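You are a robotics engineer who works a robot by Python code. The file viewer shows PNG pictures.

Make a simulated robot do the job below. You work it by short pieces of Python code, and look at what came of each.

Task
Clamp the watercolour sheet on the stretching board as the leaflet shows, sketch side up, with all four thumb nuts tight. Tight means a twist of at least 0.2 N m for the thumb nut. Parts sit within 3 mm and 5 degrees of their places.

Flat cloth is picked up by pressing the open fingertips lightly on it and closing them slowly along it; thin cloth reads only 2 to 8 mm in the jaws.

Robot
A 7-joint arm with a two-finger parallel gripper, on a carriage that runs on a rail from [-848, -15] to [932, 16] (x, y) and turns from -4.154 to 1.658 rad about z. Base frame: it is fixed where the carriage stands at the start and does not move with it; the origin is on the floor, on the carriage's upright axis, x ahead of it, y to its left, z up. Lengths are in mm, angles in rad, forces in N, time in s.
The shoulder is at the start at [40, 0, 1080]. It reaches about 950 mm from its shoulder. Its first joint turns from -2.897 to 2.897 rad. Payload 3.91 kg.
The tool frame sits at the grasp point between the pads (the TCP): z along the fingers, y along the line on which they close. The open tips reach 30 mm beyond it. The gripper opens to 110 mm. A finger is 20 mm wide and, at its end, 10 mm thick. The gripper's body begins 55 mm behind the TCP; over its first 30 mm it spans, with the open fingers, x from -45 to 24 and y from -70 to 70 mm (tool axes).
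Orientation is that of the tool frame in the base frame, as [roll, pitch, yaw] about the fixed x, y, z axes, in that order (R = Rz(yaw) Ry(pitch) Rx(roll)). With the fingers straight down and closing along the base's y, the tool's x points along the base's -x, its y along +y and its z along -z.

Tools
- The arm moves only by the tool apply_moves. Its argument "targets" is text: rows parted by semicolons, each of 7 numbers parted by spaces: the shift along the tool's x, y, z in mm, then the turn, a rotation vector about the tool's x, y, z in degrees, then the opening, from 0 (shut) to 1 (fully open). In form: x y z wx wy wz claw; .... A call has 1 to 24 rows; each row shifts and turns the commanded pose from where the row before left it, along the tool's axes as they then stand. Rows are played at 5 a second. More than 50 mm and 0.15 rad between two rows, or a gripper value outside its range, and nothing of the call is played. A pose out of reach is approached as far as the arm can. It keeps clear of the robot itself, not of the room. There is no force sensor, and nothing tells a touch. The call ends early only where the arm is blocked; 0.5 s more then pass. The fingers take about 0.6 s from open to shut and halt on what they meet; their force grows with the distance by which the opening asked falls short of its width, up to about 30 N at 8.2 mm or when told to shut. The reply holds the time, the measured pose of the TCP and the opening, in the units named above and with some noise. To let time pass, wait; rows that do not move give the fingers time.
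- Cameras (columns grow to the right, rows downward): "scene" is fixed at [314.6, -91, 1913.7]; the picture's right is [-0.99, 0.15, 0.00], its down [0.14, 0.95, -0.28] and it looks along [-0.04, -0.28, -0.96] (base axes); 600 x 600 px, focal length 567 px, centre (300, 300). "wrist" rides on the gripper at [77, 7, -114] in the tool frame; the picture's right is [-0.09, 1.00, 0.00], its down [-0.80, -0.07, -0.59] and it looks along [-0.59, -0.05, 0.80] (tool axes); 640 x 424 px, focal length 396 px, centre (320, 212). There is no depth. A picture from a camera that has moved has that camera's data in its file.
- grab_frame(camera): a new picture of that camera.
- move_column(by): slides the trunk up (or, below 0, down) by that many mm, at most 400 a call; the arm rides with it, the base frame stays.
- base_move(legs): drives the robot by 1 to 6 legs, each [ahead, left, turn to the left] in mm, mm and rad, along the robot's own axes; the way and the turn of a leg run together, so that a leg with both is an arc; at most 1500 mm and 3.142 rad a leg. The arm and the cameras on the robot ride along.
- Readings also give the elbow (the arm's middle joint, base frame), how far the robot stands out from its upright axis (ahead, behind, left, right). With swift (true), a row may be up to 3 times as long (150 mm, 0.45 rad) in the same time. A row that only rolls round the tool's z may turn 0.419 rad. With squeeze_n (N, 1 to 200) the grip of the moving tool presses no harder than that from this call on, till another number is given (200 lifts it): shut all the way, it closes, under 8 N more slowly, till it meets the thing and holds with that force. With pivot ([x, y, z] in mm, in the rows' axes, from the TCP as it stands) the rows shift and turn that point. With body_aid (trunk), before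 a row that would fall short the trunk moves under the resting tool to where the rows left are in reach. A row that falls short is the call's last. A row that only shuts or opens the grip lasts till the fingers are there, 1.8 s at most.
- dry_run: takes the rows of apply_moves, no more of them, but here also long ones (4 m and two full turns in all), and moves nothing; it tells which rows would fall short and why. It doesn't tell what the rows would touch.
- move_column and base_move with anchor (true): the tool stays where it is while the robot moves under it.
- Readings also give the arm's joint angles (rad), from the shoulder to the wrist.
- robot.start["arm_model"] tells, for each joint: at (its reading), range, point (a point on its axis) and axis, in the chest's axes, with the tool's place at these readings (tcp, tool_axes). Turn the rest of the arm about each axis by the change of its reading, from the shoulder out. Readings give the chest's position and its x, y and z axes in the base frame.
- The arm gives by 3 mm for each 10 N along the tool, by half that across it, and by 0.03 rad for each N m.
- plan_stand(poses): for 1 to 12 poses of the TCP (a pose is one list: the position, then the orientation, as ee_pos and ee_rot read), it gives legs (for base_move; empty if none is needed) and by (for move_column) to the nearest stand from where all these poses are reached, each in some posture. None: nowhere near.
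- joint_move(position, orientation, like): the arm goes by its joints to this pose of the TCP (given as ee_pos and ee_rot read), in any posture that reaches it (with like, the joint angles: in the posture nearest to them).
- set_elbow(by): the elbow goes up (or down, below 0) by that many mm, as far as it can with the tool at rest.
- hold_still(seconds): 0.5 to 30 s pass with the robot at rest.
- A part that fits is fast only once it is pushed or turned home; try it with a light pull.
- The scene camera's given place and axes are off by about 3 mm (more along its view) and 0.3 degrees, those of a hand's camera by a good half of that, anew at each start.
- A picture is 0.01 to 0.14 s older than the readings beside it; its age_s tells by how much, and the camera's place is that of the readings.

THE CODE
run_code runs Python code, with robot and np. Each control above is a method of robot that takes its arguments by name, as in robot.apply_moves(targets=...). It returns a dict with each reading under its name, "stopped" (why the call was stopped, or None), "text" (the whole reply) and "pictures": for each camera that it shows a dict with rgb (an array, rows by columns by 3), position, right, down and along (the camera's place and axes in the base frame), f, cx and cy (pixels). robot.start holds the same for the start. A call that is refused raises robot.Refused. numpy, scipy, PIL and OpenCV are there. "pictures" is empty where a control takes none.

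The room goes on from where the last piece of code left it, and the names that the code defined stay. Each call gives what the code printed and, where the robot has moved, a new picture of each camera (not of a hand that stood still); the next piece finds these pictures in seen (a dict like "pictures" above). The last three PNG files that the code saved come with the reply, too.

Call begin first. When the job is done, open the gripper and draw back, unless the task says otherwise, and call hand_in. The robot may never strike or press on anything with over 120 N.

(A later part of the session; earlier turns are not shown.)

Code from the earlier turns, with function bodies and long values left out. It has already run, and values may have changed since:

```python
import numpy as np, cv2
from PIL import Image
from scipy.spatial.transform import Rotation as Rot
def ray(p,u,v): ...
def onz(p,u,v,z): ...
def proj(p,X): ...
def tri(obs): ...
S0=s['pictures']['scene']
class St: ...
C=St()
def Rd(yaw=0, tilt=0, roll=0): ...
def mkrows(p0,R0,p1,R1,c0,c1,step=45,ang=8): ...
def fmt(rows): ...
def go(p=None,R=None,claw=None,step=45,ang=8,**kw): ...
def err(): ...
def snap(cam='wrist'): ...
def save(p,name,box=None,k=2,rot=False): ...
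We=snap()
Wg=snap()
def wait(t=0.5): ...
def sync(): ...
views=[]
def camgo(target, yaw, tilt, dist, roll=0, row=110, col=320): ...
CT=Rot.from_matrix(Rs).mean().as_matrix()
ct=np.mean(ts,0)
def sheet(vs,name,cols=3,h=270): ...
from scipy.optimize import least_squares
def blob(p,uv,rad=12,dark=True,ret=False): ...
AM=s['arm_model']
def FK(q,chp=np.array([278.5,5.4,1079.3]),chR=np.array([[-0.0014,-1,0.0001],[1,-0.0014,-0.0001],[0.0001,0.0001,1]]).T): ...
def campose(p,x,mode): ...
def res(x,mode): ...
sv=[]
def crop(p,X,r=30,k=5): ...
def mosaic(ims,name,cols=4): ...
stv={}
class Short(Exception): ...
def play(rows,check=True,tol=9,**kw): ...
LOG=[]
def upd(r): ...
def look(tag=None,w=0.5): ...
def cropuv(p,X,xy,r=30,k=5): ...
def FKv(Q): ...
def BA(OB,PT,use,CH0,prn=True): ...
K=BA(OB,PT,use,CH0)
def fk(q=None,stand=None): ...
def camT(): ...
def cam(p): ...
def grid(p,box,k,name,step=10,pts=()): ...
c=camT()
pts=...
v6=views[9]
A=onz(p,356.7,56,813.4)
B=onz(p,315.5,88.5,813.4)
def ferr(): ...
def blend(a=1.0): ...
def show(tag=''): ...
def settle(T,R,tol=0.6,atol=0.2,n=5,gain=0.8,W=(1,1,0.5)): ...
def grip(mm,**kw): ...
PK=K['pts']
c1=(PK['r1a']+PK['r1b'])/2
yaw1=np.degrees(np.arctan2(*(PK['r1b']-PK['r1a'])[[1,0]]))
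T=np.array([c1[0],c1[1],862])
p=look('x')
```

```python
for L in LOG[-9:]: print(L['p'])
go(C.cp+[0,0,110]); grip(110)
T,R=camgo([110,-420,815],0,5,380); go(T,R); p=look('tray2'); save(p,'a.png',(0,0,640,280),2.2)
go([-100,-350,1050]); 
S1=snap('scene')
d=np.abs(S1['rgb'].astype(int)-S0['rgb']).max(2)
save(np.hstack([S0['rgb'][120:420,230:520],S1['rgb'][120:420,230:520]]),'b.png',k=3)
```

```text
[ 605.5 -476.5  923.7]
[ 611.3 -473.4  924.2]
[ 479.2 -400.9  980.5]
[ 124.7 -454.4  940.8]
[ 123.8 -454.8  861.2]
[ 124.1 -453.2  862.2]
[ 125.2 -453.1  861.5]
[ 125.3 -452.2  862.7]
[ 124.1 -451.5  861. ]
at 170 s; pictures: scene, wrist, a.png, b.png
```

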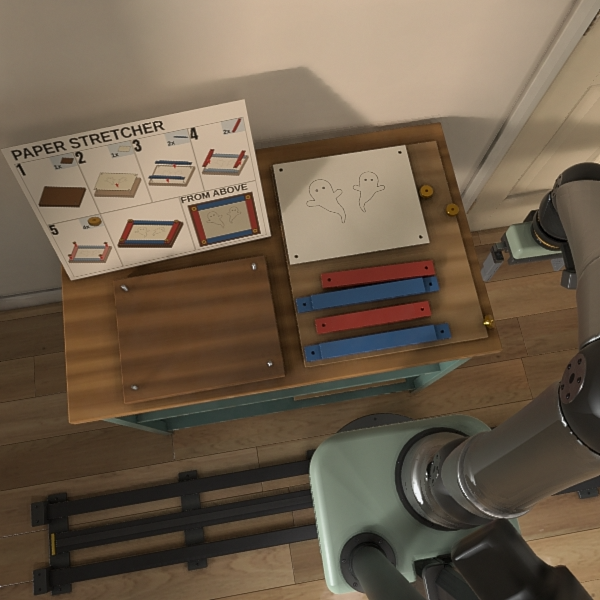

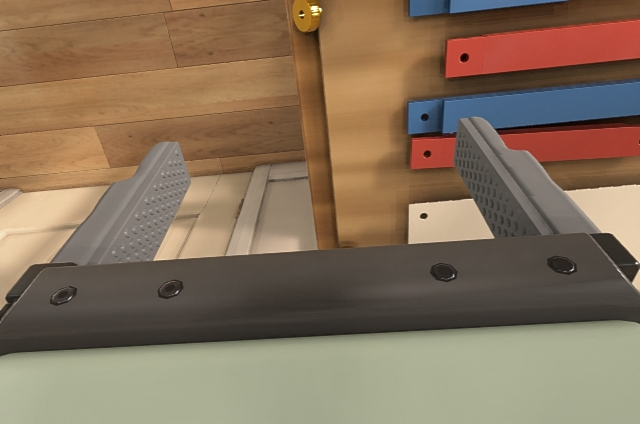

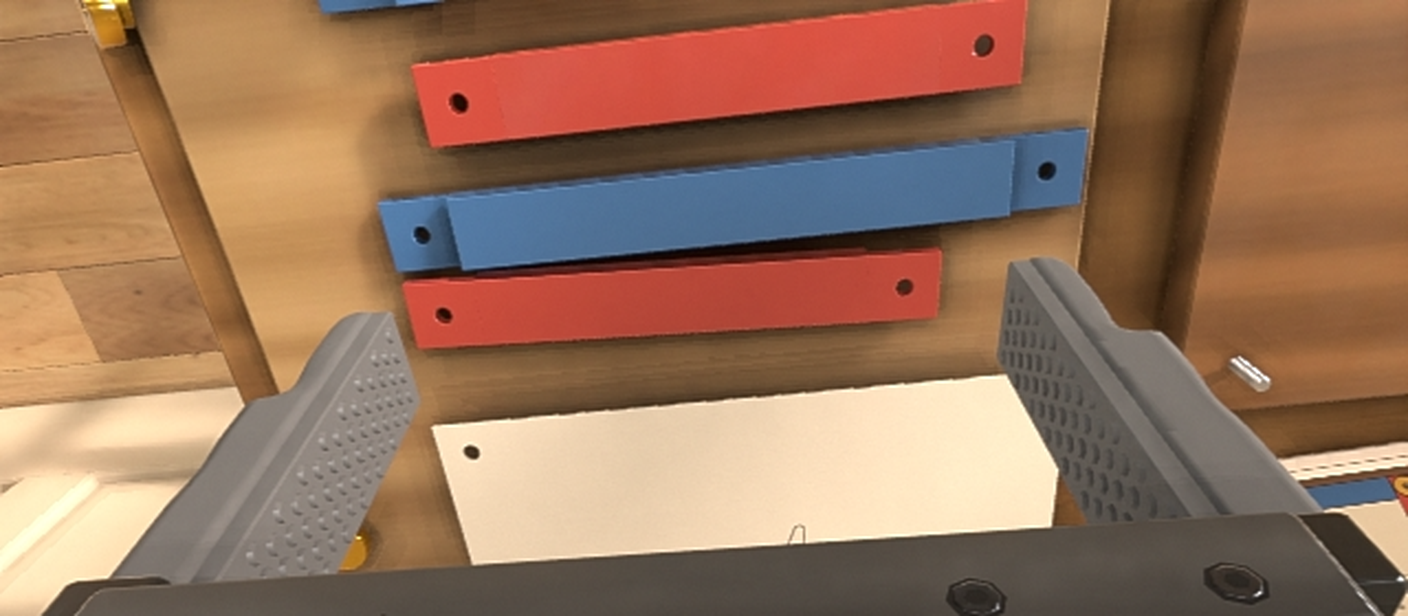

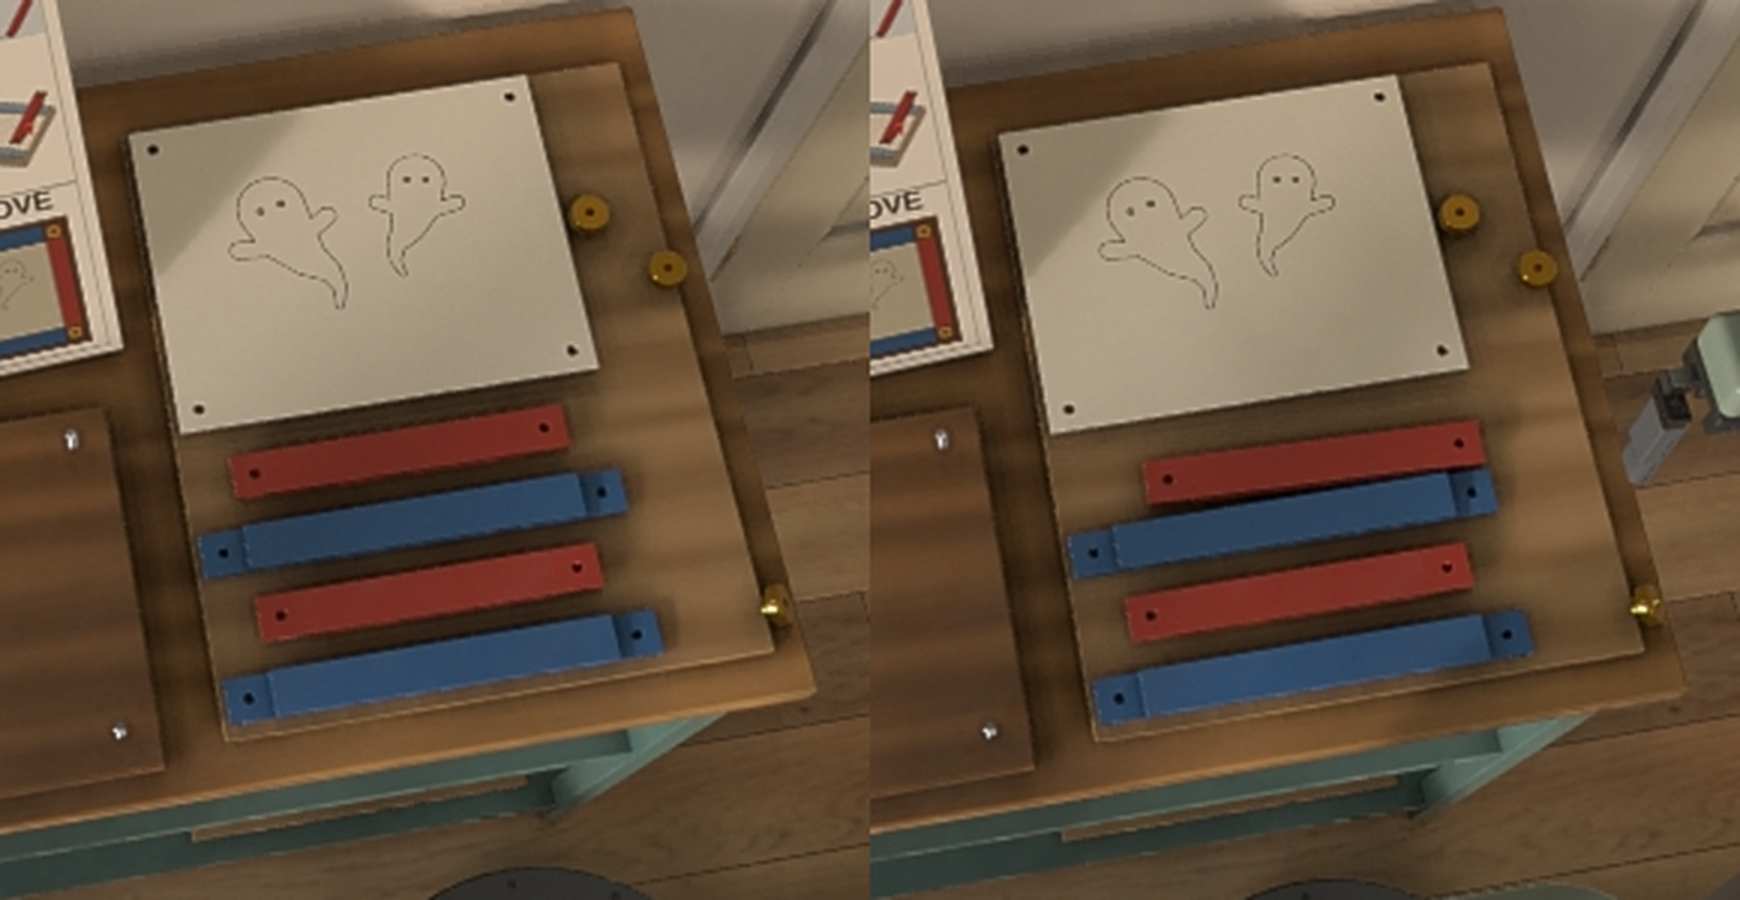

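```python
def hole(p,uv,z,rad=12):
    b=blob(p,uv,rad)
    if b is None: b=blob(p,uv,rad+6)
    return onz(cam(p),*b,z)
a=hole(p,(443/2.2,315/2.2),819.4); b=hole(p,(905/2.2,287/2.2),819.4); print(a,b,np.linalg.norm(a-b))
print(hole(p,(421/2.2,235/2.2),813.4),hole(p,(1046/2.2,170/2.2),813.4),hole(p,(458/2.2,102/2.2),819.4),hole(p,(983/2.2,45/2.2),819.4),hole(p,(471/2.2,452/2.2),824.6))
def yawof(a,b): return np.degrees(np.arctan2(b[1]-a[1],b[0]-a[0]))
c1=(a+b)/2; yaw1=yawof(a,b); print(c1,yaw1)
go([c1[0],c1[1],930],Rd(yaw1),claw=80/110); T=np.array([c1[0],c1[1],858]); go(T); settle(T,Rd(yaw1),n=3); show()
p=look('x'); save(p,'a.png',(0,0,640,280),2.2)
```

```text
[  -1.83 -439.47  819.4 ] [ 198.05 -443.01  819.4 ] 199.91182041376598
[  -4.33 -405.8   813.4 ] [ 255.03 -400.58  813.4 ] [  24.39 -354.88  819.4 ] [ 224.24 -351.28  819.4 ] [  -3.17 -505.85  824.6 ]
[  98.11 -441.24  819.4 ] -1.017096793624481
 t 174.7 fk [  98.02 -441.7   857.56] cmd [  98.11 -441.24  858.  ] err [-0.08 -0.46 -0.44] [-0.04 -0.03 -0.58] gap 79.9 q [-0.01  0.56  0.06  2.2  -0.08  0.38  0.16]
at 175 s; pictures: scene, wrist, a.png
```

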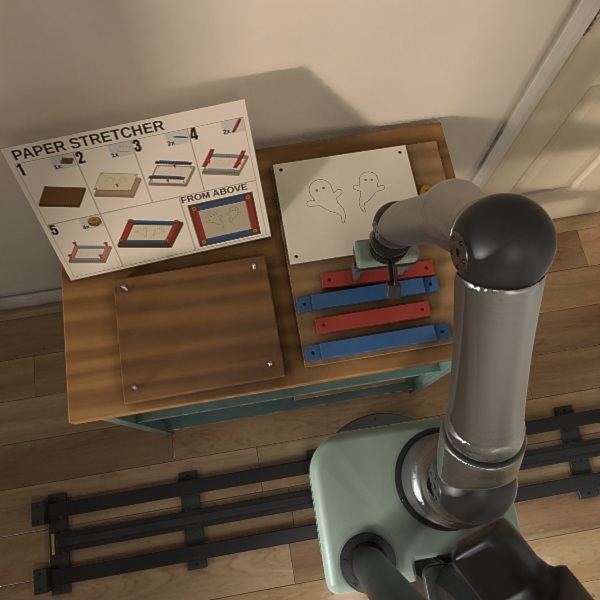

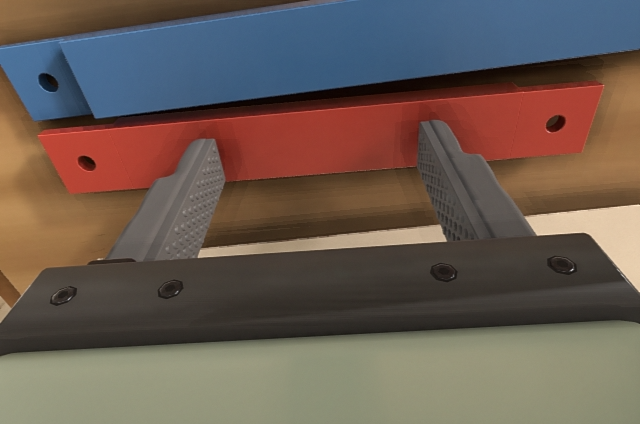

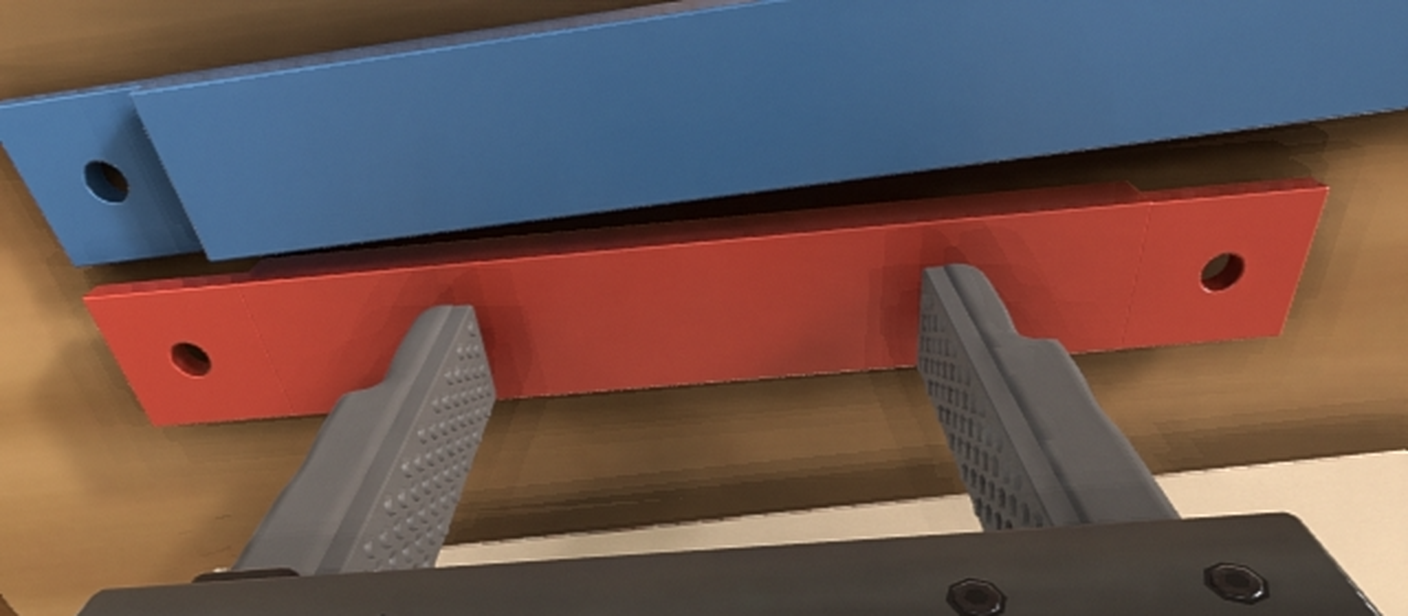

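```python
for z in (853,851.5,850,848.5,847):
    go([c1[0],c1[1],z]); show()
```

```text
t 175.7 fk [  97.77 -441.43  851.93] cmd [  98.11 -441.24  853.  ] err [-0.34 -0.19 -1.07] [-0.04 -0.06 -0.41] gap 79.9 q [-0.01  0.57  0.06  2.2  -0.08  0.37  0.16]
 t 176.2 fk [  97.65 -441.19  851.12] cmd [  98.11 -441.24  851.5 ] err [-0.46  0.05 -0.38] [ 0.01 -0.02 -0.3 ] gap 79.9 q [-0.01  0.58  0.06  2.2  -0.09  0.37  0.16]
 t 176.6 fk [  97.58 -441.13  850.3 ] cmd [  98.11 -441.24  850.  ] err [-0.53  0.11  0.3 ] [ 0.01  0.03 -0.4 ] gap 79.9 q [-0.01  0.58  0.06  2.2  -0.09  0.36  0.16]
 t 177.0 fk [  98.43 -441.91  850.22] cmd [  98.11 -441.24  848.5 ] err [ 0.32 -0.67  1.72] [-0.05  0.02 -0.29] gap 79.9 q [-0.01  0.58  0.06  2.2  -0.09  0.36  0.16]
 t 177.3 fk [  97.62 -441.96  850.22] cmd [  98.11 -441.24  847.  ] err [-0.48 -0.72  3.22] [-0.05  0.02 -0.4 ] gap 79.9 q [-0.01  0.58  0.06  2.2  -0.09  0.36  0.16]
at 177 s; pictures: scene, wrist
```

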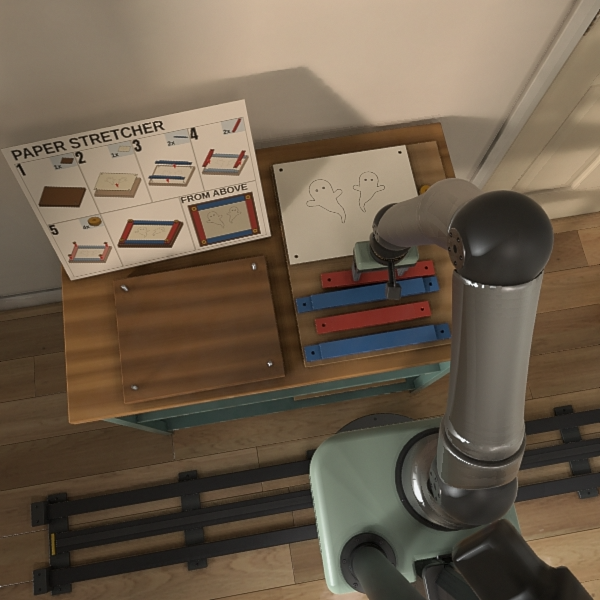

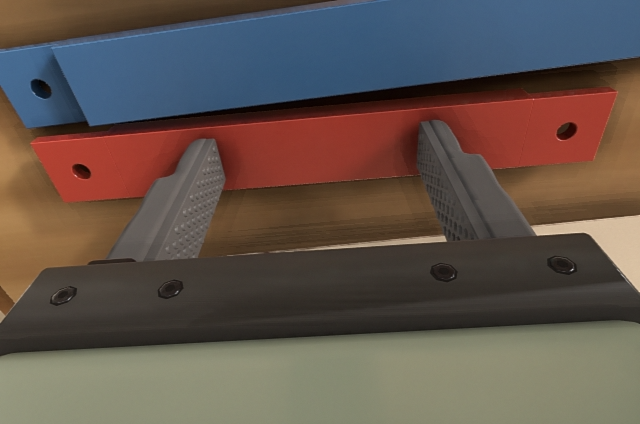

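```python
go([c1[0],c1[1]-12,847.5],Rd(1.0),step=2.5); show()
go(C.cp+[0,0,25],step=12); p=look('x')
a=hole(p,proj(cam(p),[-2,-454,819.4]),819.4,16); b=hole(p,proj(cam(p),[198,-452,819.4]),819.4,16); print(a,b,np.linalg.norm(a-b))
```

```text
t 178.6 fk [  97.58 -452.98  849.97] cmd [  98.11 -453.24  847.5 ] err [-0.53  0.26  2.47] [ 0.09  0.02 -0.5 ] gap 79.9 q [ 0.    0.59  0.07  2.16 -0.1   0.39  0.13]
[  -2.86 -454.21  819.4 ] [ 197.2  -451.41  819.4 ] 200.08682290326945
at 180 s; pictures: scene, wrist
```

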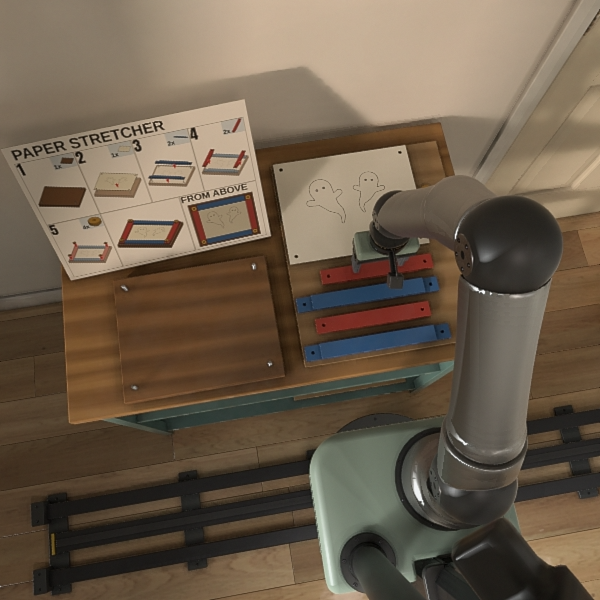

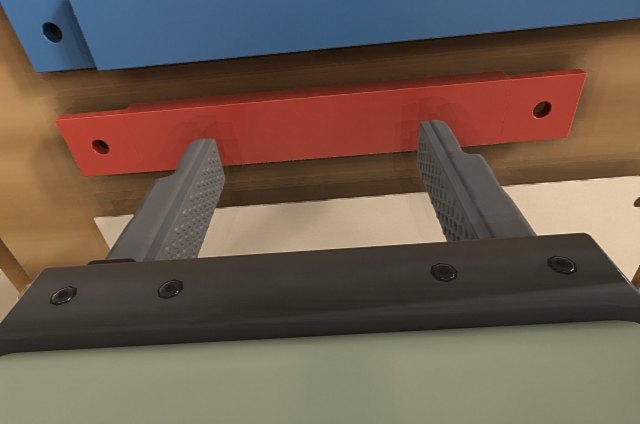

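```python
c1=(a+b)/2; yaw1=yawof(a,b)
go([c1[0],c1[1],880],Rd(90+yaw1),claw=40/110); T=np.array([c1[0],c1[1],858]); go(T); settle(T,Rd(90+yaw1),n=3); show()
p=look('x'); cp=cam(p)
grid(p,(200,0,500,270),4,'a.png',step=20,pts=[proj(cp,[x,c1[1]+y+(x-c1[0])*np.tan(np.radians(yaw1)),819.6]) for x in range(50,150,10) for y in(-14.5,14.5)])
```

```text
t 185.2 fk [  97.9  -452.8   857.71] cmd [  97.17 -452.81  858.  ] err [ 0.73  0.01 -0.29] [-0.11  0.14  0.26] gap 39.6 q [ 0.32  0.62  0.44  2.17 -0.58  0.47 -1.01]
at 186 s; pictures: scene, wrist, a.png
```

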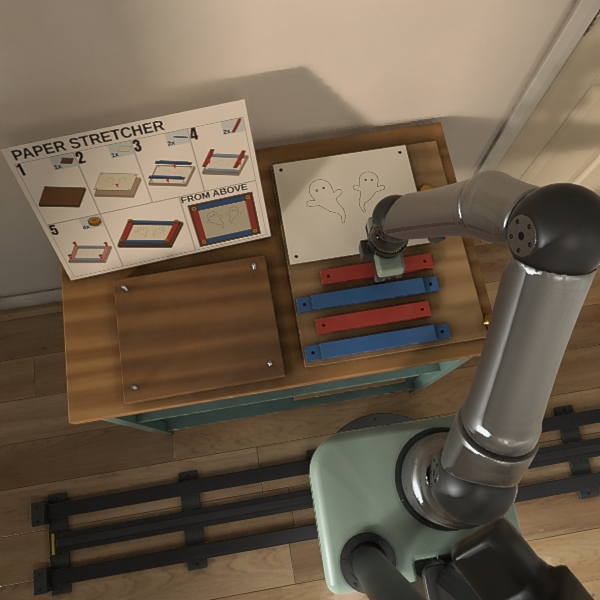

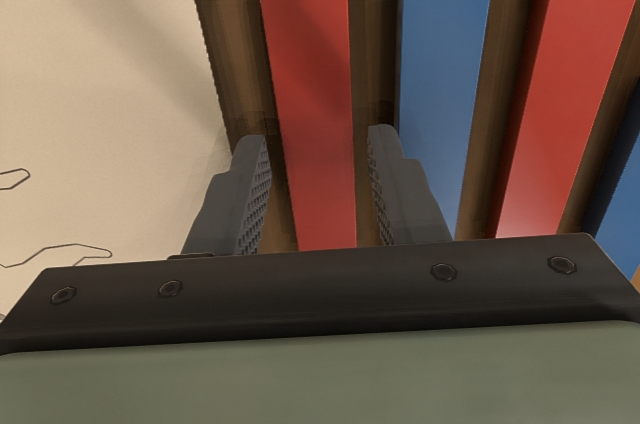

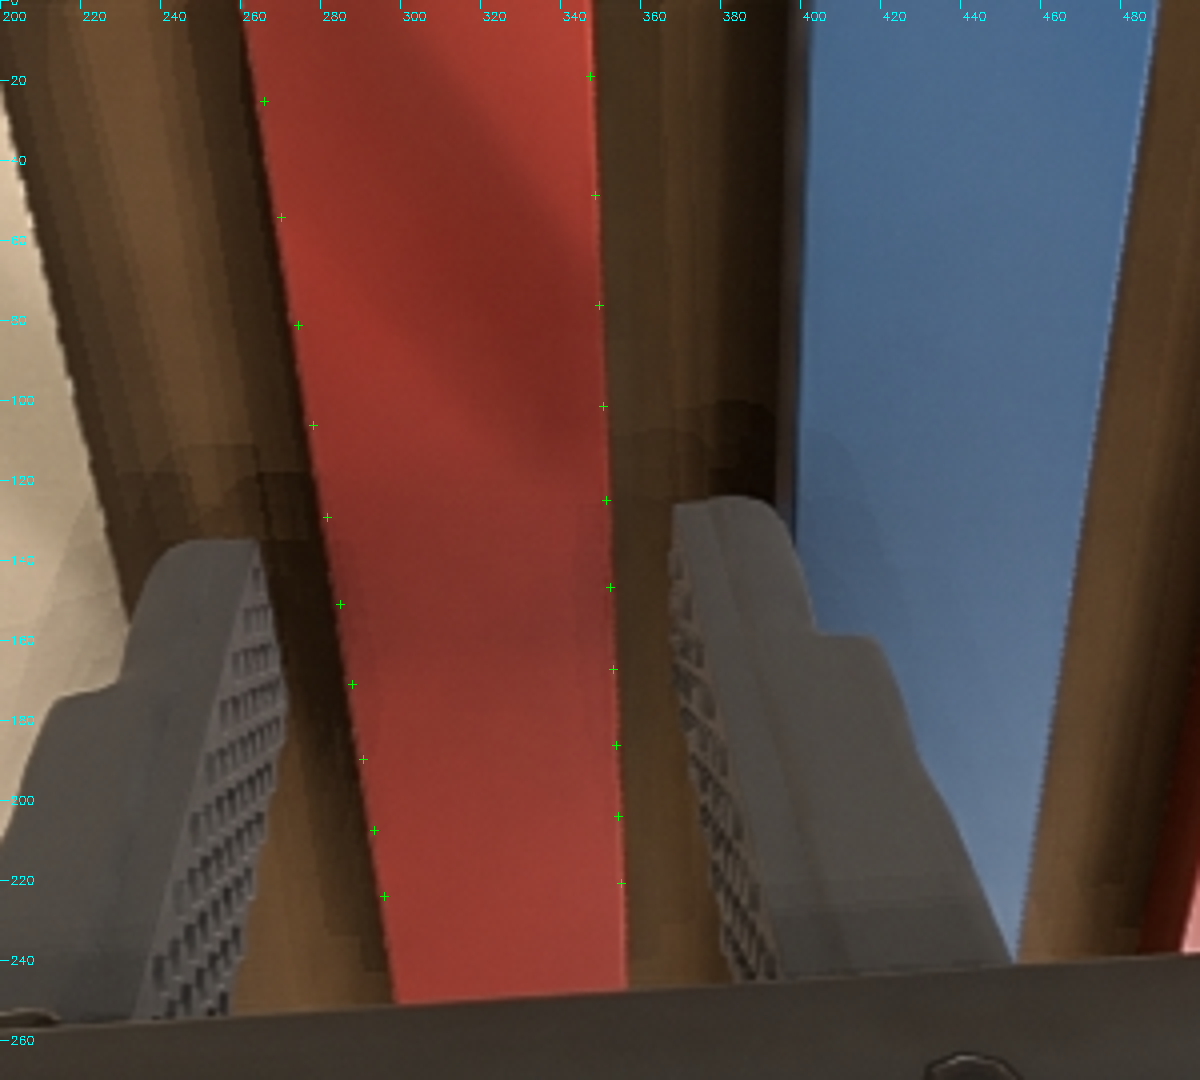

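```python
def touch(z0,zmin,dz=1.5,thr=2.2,prn=True):
    for z in np.arange(z0,zmin-1e-6,-dz):
        go([C.cp[0],C.cp[1],z],step=10); e=ferr()[0]
        if prn: print('z',z,'fk',fk()[0],'err',e)
        if e[2]>thr: return fk()[0][2]
    return None
zt=touch(842,830); print(zt)
go([c1[0],c1[1],zt+2]); print(grip(0,squeeze_n=200)); show()
go(C.cp+[0,0,40],step=15); show(); p=look('x')
```

```text
z 842.0 fk [  97.5  -453.09  841.78] err [ 0.34 -0.28 -0.22]
z 840.5 fk [  98.05 -451.7   839.65] err [ 0.88  1.11 -0.85]
z 839.0 fk [  97.84 -451.74  839.09] err [0.67 1.07 0.09]
z 837.5 fk [  96.99 -452.62  838.29] err [-0.18  0.19  0.79]
z 836.0 fk [  97.12 -452.34  837.83] err [-0.05  0.47  1.83]
z 834.5 fk [  98.19 -451.92  837.23] err [1.02 0.89 2.73]
837.2255154430852
29.4
 t 189.5 fk [  96.98 -452.8   838.62] cmd [  97.17 -452.81  839.23] err [-0.19  0.01 -0.61] [-0.02  0.19  0.26] gap 29.4 q [ 0.29  0.66  0.4   2.16 -0.62  0.43 -0.98]
 t 190.5 fk [  96.58 -451.65  878.76] cmd [  97.17 -452.81  879.23] err [-0.59  1.16 -0.47] [-0.09  0.13  0.27] gap 29.4 q [ 0.36  0.57  0.48  2.17 -0.55  0.51 -1.05]
at 191 s; pictures: scene, wrist
```

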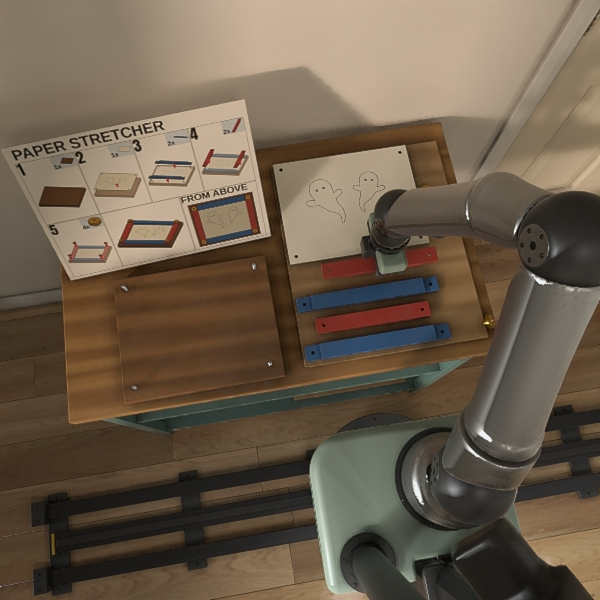

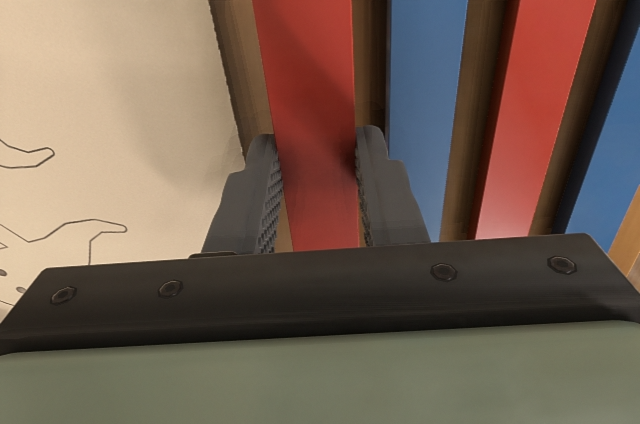

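```python
go([200,-420,940]); go([685,-378,940],Rd(1.6)); show()
go([685,-378,850],step=25); blend(0.7); show()
zt=touch(840,820,dz=2); print(zt)
```

```text
t 195.0 fk [ 685.9  -378.91  938.86] cmd [ 685. -378.  940.] err [ 0.9  -0.91 -1.14] [0.03 0.12 0.07] gap 29.4 q [-0.98  1.06  0.2   0.87 -0.19  1.22  1.12]
 t 196.2 fk [ 686.28 -378.4   849.31] cmd [ 685.9  -378.28  849.52] err [ 0.38 -0.12 -0.21] [ 0.03 -0.01  0.06] gap 29.4 q [-0.98  1.18  0.19  0.89 -0.19  1.08  1.12]
z 840.0 fk [ 685.86 -378.29  839.02] err [-0.04 -0.01 -0.98]
z 838.0 fk [ 685.64 -378.1   837.63] err [-0.26  0.17 -0.37]
z 836.0 fk [ 686.45 -376.81  835.54] err [ 0.55  1.47 -0.46]
z 834.0 fk [ 685.57 -378.02  833.03] err [-0.33  0.26 -0.97]
z 832.0 fk [ 686.22 -378.53  831.55] err [ 0.32 -0.25 -0.45]
z 830.0 fk [ 686.08 -378.47  830.48] err [ 0.18 -0.19  0.48]
z 828.0 fk [ 686.49 -378.61  830.44] err [ 0.59 -0.34  2.44]
830.4384807953662
at 200 s; pictures: scene, wrist
```

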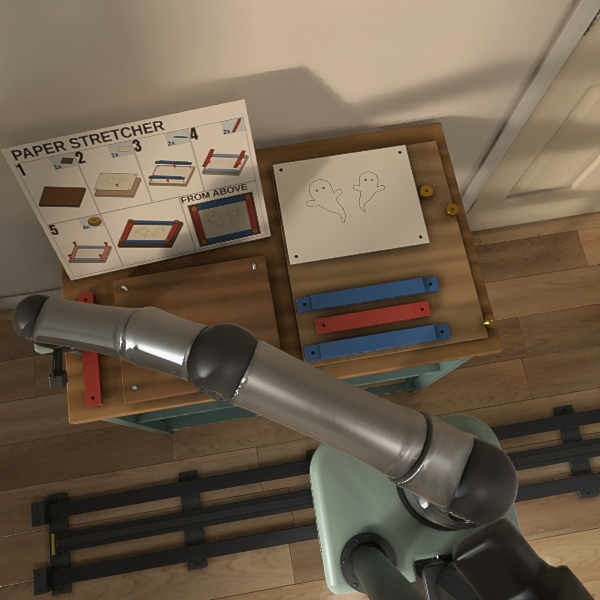

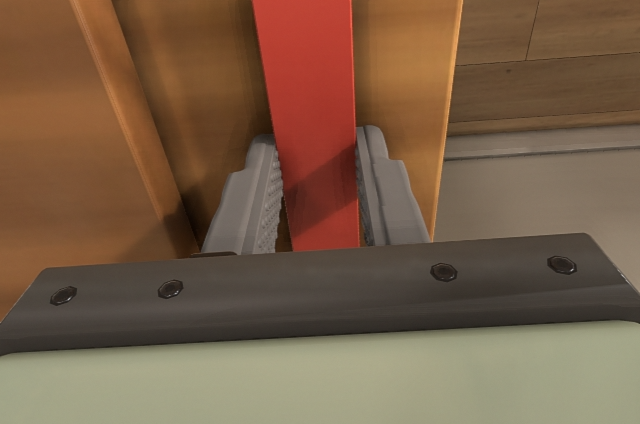

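```python
go([C.cp[0],C.cp[1],830.3]); grip(46); go(C.cp+[0,0,30],step=15); go(C.cp+[0,0,110]); 
go([250,-400,1050],Rd(30),claw=1)
r=robot.base_move(legs=[[0,-230,0],[0,0,0.785]]); C.stand=2; upd(r); print(r['text'])
```

```text
time_s: 208.5
ee_pos: [251.1, -165.7, 1050.0]
ee_rot: [3.141, -0.002, 2.868]
finger_gap: 109.5
joint angles: [-0.206, 0.155, 0.262, 2.089, -0.051, 0.904, -0.019]
elbow: [-40.1, -76.4, 1449.1]
trunk travel left (down, up): [-524.0, 66.0]
robot x, y, heading: [-155.8, -2.2, -0.791]
stands out: [981.0, 710.0, 1017.0, 735.0]
chest position: [-153.9, -2.6, 1078.9]
chest axes: [[0.7037, -0.7105, -0.0001], [0.7105, 0.7037, 0.0001], [0.0, -0.0001, 1.0]]
at 208 s; pictures: scene, wrist
```

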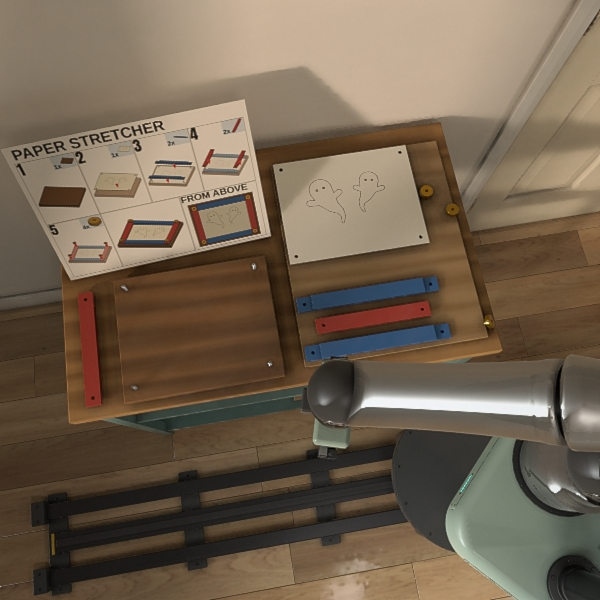

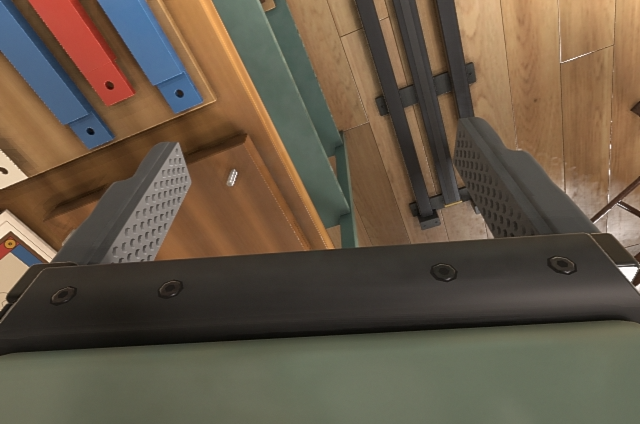

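```python
def newstand():
    r=C.r; cR=np.array(r['chest axes']).T
    K['ch'][C.stand]=np.r_[r['chest position'][:2],1080.3+(r['trunk travel left (down, up)'][0]+524.5)*-1*(abs(r['trunk travel left (down, up)'][0]+524.5)>3),0,0,np.arctan2(cR[1,0],cR[0,0])]
    C.cp,C.cR=fk()
def detect(p,pts,tol=6):
    cp=cam(p); out=[]
    for n,X in pts.items():
        if (X-cp['position'])@cp['along']<50: continue
        uv=proj(cp,X)
        if uv[1]>240: continue
        b=blob(p,uv,12)
        if b is None: b=blob(p,uv,18)
        if b is not None and np.linalg.norm(b-uv)<tol: out.append((p,X,b))
    return out
def fitstand(ob=(),prn=True):
    L=[l for l in LOG if l['stand']==C.stand]; Q=np.array([l['q'] for l in L]); P,Rr=FKv(Q+K['dq']); TP=np.array([l['p'] for l in L]); TR=np.array([l['R'] for l in L])
    CHm=np.mean([l['ch'] for l in L],0); yw=np.mean([np.arctan2(l['cR'][1,0],l['cR'][0,0]) for l in L]); x0=K['ch'][C.stand].copy()
    def rs(x):
        K['ch'][C.stand]=x; cR=Rot.from_euler('xyz',x[3:]).as_matrix()
        o=[((TP-(x[:3]+P@cR.T))/0.9).ravel(),(Rot.from_matrix(TR@(cR@Rr).transpose(0,2,1)).as_rotvec()/0.002).ravel(),(x[:3]-CHm)/1.0,x[3:5]/0.0004,[(x[5]-yw)/0.0004]]
        o+=[(proj(cam(p),X)-b)/0.6 for p,X,b in ob]
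        return np.concatenate(o)
    F=least_squares(rs,x0,x_scale=[1,1,1,1e-3,1e-3,1e-3]); r_=rs(F.x)
    if prn: print('stand',F.x*[1,1,1,1e3,1e3,1e3],'shift',(F.x-x0)*[1,1,1,1e3,1e3,1e3],len(L),len(ob),'img res',(r_[-2*len(ob):]*0.6).std() if ob else None)
newstand()
HP={n:PK[n] for n in ['sFL','sFR','sBR','sBL','b1a','b1b','r2a','r2b','b2b']}
ob=[]
for tg,yaw,tilt,dist in [([120,-380,815],40,5,380),([120,-420,815],0,5,330),([125,-560,821],0,-5,350),([125,-560,821],30,5,400)]:
    T,R=camgo(tg,yaw,tilt,dist); go(T,R); p=look('st2'); ob+=detect(p,HP)
fitstand(ob); 
# scene camera
S2=seen['scene']
so=[]
for n,X in HP.items():
    b=blob(S2,proj(S2,X),6)
    if b is None: b=blob(S2,proj(S2,X),5)
    print(n,proj(S2,X),b)
```

```text
stand [-153.46   -2.44 1078.92   -0.14   -0.22 -789.46] shift [ 0.44  0.16 -1.38 -0.14 -0.22  0.74] 8 12 img res 0.538654205711106
sFL [422.54 236.81] [420.69 236.96]
sFR [298.66 256.33] [296.28 256.57]
sBR [283.41 170.13] [281.02 170.01]
sBL [401.57 152.39] [399.9  152.41]
b1a [432.25 283.85] [430.   284.05]
b1b [306.78 304.18] [304.62 304.52]
r2a [424.16 308.77] [422.26 309.38]
r2b [325.92 324.8 ] [323.57 325.35]
b2b [315.33 352.35] [312.98 352.92]
at 217 s; pictures: scene, wrist
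```

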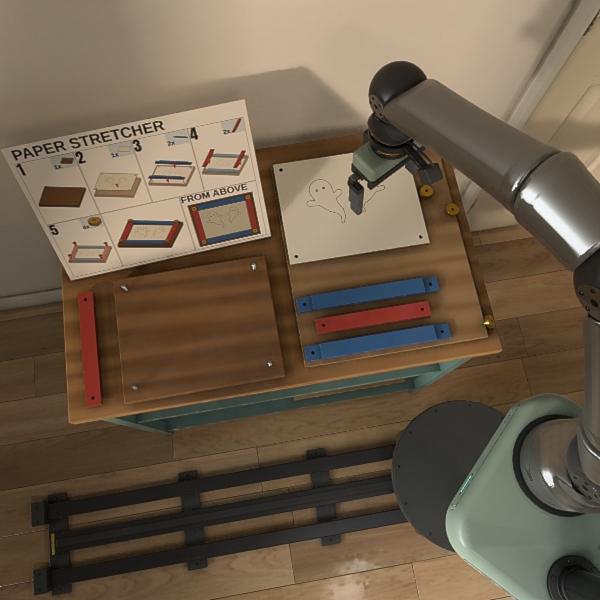

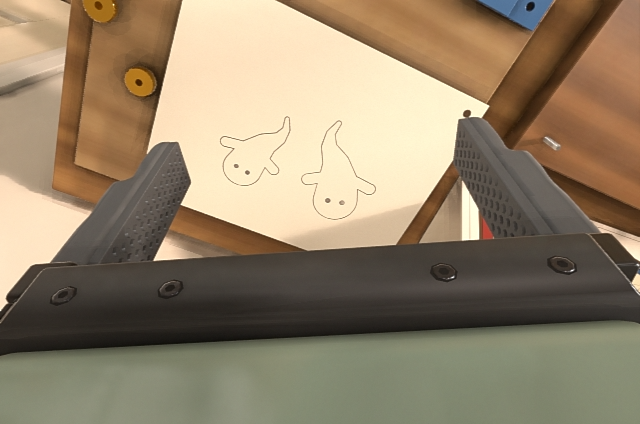

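```python
so=[(X,blob(S2,proj(S2,X),6)) for n,X in HP.items()]
for sg in(1,-1):
    X=np.array([686.2,-378.5,811.5])+sg*100*np.array([-np.sin(np.radians(1.65)),np.cos(np.radians(1.65)),0]); b=blob(S2,proj(S2,X)-[2,0],5); print(b); so.append((X,b))
def scam(x,rgb=None):
    Rc=np.c_[S0['right'],S0['down'],S0['along']]; Rc=Rot.from_matrix(Rc).as_matrix()@Rot.from_rotvec(x[3:]).as_matrix()
    return dict(position=S0['position']+x[:3],right=Rc[:,0],down=Rc[:,1],along=Rc[:,2],f=567.4,cx=300,cy=300,rgb=rgb)
def fitscene(so):
    F=least_squares(lambda x:np.r_[np.concatenate([(proj(scam(x),X)-b)/0.15 for X,b in so]),x[:3]/4,x[3:]/0.005],np.zeros(6),x_scale=[1,1,1,1e-3,1e-3,1e-3])
    print(F.x[:3],np.degrees(F.x[3:]),(F.fun[:-6]*0.15).reshape(-1,2).T); return F.x
SX=fitscene(so)
def Rh(th,yaw=0,side=1):
    # level hand pointing to -y, th deg downward; side=+1: camera on +x side, tool y up
    t=np.radians(th); z=np.array([0,-np.cos(t),-np.sin(t)]); x=np.array([side,0,0.]); 
    return Rot.from_euler('z',yaw,degrees=True).as_matrix()@np.c_[x,np.cross(z,x),z]
def pose(p,R): return list(map(float,p))+list(map(float,Rot.from_matrix(R).as_euler('xyz')))
from scipy.optimize import minimize
RNG=np.array(AM['range'])
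def ik(p,R,q0,w=0.02):
    def rs(q):
        pp,RR=fk(q); return np.r_[(pp-p)/100,Rot.from_matrix(RR@R.T).as_rotvec()*3,w*(q-q0)]
    F=least_squares(rs,np.clip(q0,RNG[:,0]+1e-3,RNG[:,1]-1e-3),bounds=(RNG[:,0],RNG[:,1])); return F.x,np.abs(F.fun[:6]).max()
for side in(1,-1):
    cp_,cR_=C.cp,C.cR; rows=[]
    for T,R in [([127,-450,1000],Rh(45,1,side)),([127,-470,880],Rh(13,1,side)),([127,-450,960],Rh(0,1,side)),([467,-260,940],Rh(0,1.6,side)),([467,-260,836],Rh(0,1.6,side))]:
        rows+=mkrows(cp_,cR_,np.array(T,float),R,1,1,step=1000,ang=170); cp_,cR_=np.array(T,float),R
    print(side,robot.dry_run(targets=fmt(rows))['text'])
```

```text
[ 92.98 398.04]
[ 85.61 299.74]
[-3.58 -1.83 -4.32] [0.01 0.07 0.07] [[-0.07 -0.01 -0.09 -0.38  0.41 -0.16  0.03  0.11  0.09  0.18 -0.13]
 [-0.    0.13  0.14 -0.16  0.12  0.22 -0.17  0.08  0.19 -0.25 -0.29]]
1 every row is in reach
-1 every row is in reach
at 217 s; pictures: scene, wrist
```

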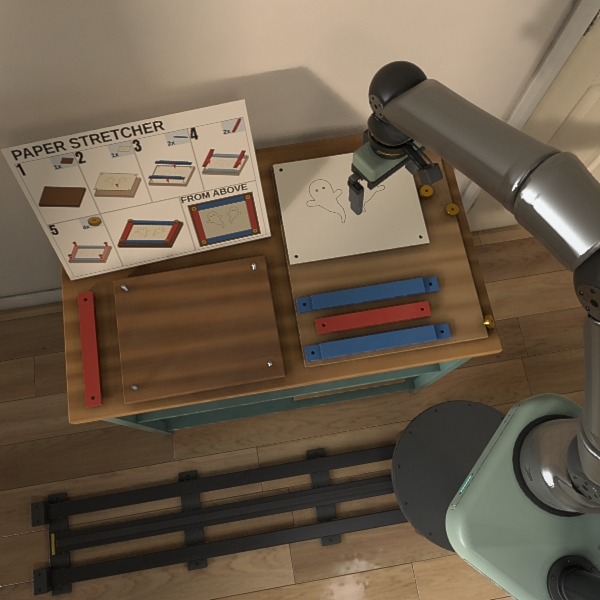

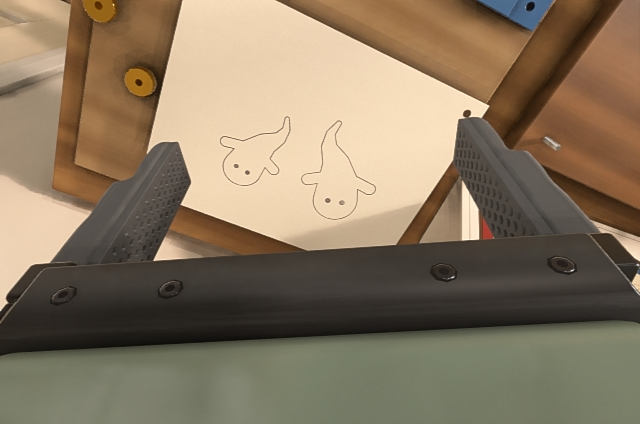

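```python
SH=(PK['sFL']+PK['sFR']+PK['sBL']+PK['sBR'])/4; shyaw=1.03
ex=np.array([np.cos(np.radians(shyaw)),np.sin(np.radians(shyaw)),0]); ey=np.array([-ex[1],ex[0],0])
E0=SH+115*ey; print(E0)
def tippose(d,z,th):
    R=Rh(th,shyaw,-1); P=E0-d*ey; P[2]=z
    return P-R@np.array([0,55.8,30.8]),R
blend()
go([127,-450,1030],Rd(91)); show()
go([127,-450,1000],Rh(45,shyaw,-1)); show()
go(*tippose(-10,870,18)); show()
p=look('h'); save(p,'a.png',(0,0,640,280),2.2)
```

```text
[ 125.46 -487.82  824.82]
 t 218.6 fk [ 126.99 -450.55 1032.47] cmd [ 127. -450. 1030.] err [-0.01 -0.55  2.47] [-0.11 -0.22  0.1 ] gap 109.5 q [ 0.37  0.38  0.16  1.82 -0.07  0.94 -0.99]
 t 220.3 fk [ 125.89 -450.54 1000.08] cmd [ 127. -450. 1000.] err [-1.11 -0.54  0.08] [ 0.03 -0.24 -0.08] gap 109.5 q [-0.46  0.35 -0.56  2.29 -1.74  0.32  0.83]
 t 221.6 fk [ 127.12 -466.21  934.51] cmd [ 125.07 -465.78  932.59] err [ 2.06 -0.44  1.93] [-0.09 -0.09  0.09] gap 109.5 q [-0.39  0.73 -0.4   2.35 -2.33  0.99  1.69]
at 222 s; pictures: scene, wrist, a.png
```

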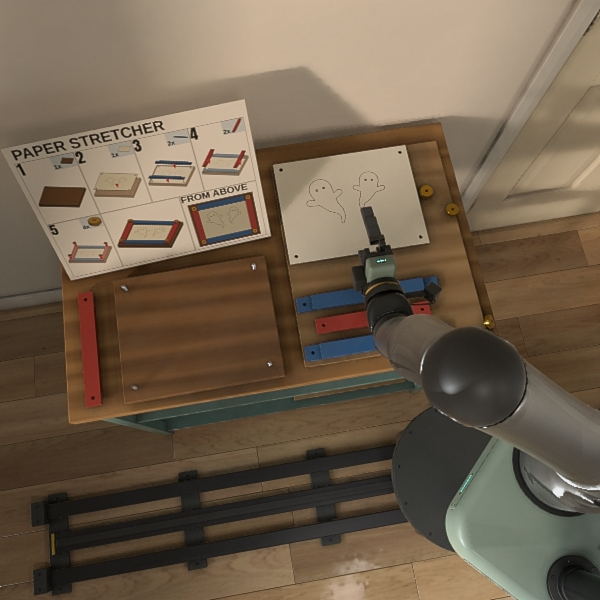

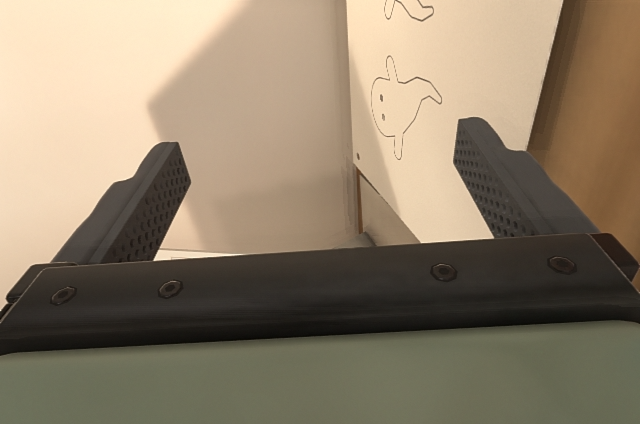

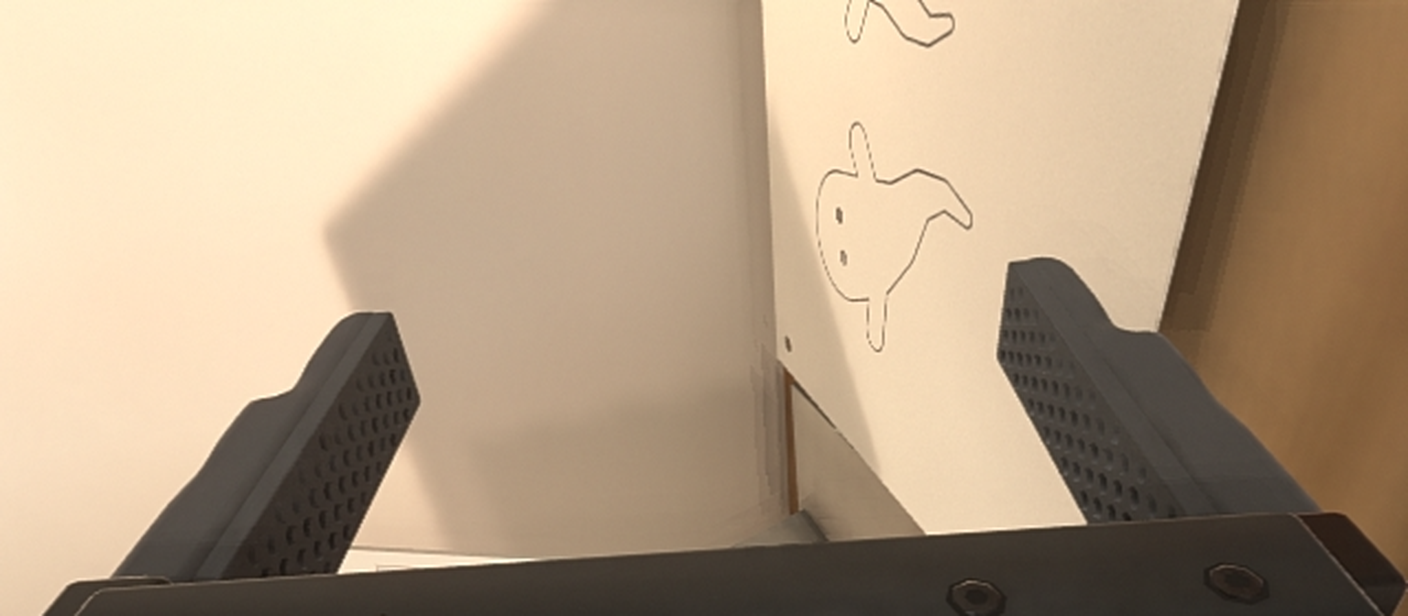

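```python
def tipnow():
    p,R=fk(); P=p+R@np.array([0,C.gap/2+0.9,30.8]); return np.array([(P-E0)@ex,-(P-E0)@ey,P[2]])
blend()
go(*tippose(-10,828,18),step=20); blend(0.6); show(); print(tipnow())
for z in np.arange(822,812,-1.5):
    go(*tippose(-10,z,18)); e=ferr(); print(z,tipnow(),e)
    if e[0][2]>2.0: break
p=look('h'); save(p,'a.png',(320,0,640,280),4)
```

```text
t 223.1 fk [ 125.89 -466.7   889.07] cmd [ 125.56 -466.33  889.68] err [ 0.33 -0.37 -0.61] [-0.01 -0.   -0.03] gap 109.5 q [-0.37  0.87 -0.37  2.31 -2.34  1.04  1.78]
[  0.79  -9.   826.63]
822.0 [  0.72 -10.88 822.04] (array([ 0.71,  0.81, -0.08]), array([0.12, 0.02, 0.07]))
820.5 [  0.32 -10.19 820.87] (array([0.25, 0.25, 0.23]), array([-0.01, -0.06,  0.  ]))
819.0 [ -0.61  -9.15 819.24] (array([-0.6 , -0.83,  0.1 ]), array([ 0.02, -0.03, -0.1 ]))
817.5 [ -1.19 -10.17 817.16] (array([-1.18,  0.19, -0.49]), array([-0.  , -0.  , -0.08]))
816.0 [ -0.58 -10.61 816.96] (array([-0.59,  0.75,  0.53]), array([-0.01,  0.  ,  0.02]))
814.5 [ -0.47 -10.63 816.91] (array([-0.59,  0.75,  2.03]), array([-0.01, -0.11, -0.02]))
at 226 s; pictures: scene, wrist, a.png
```

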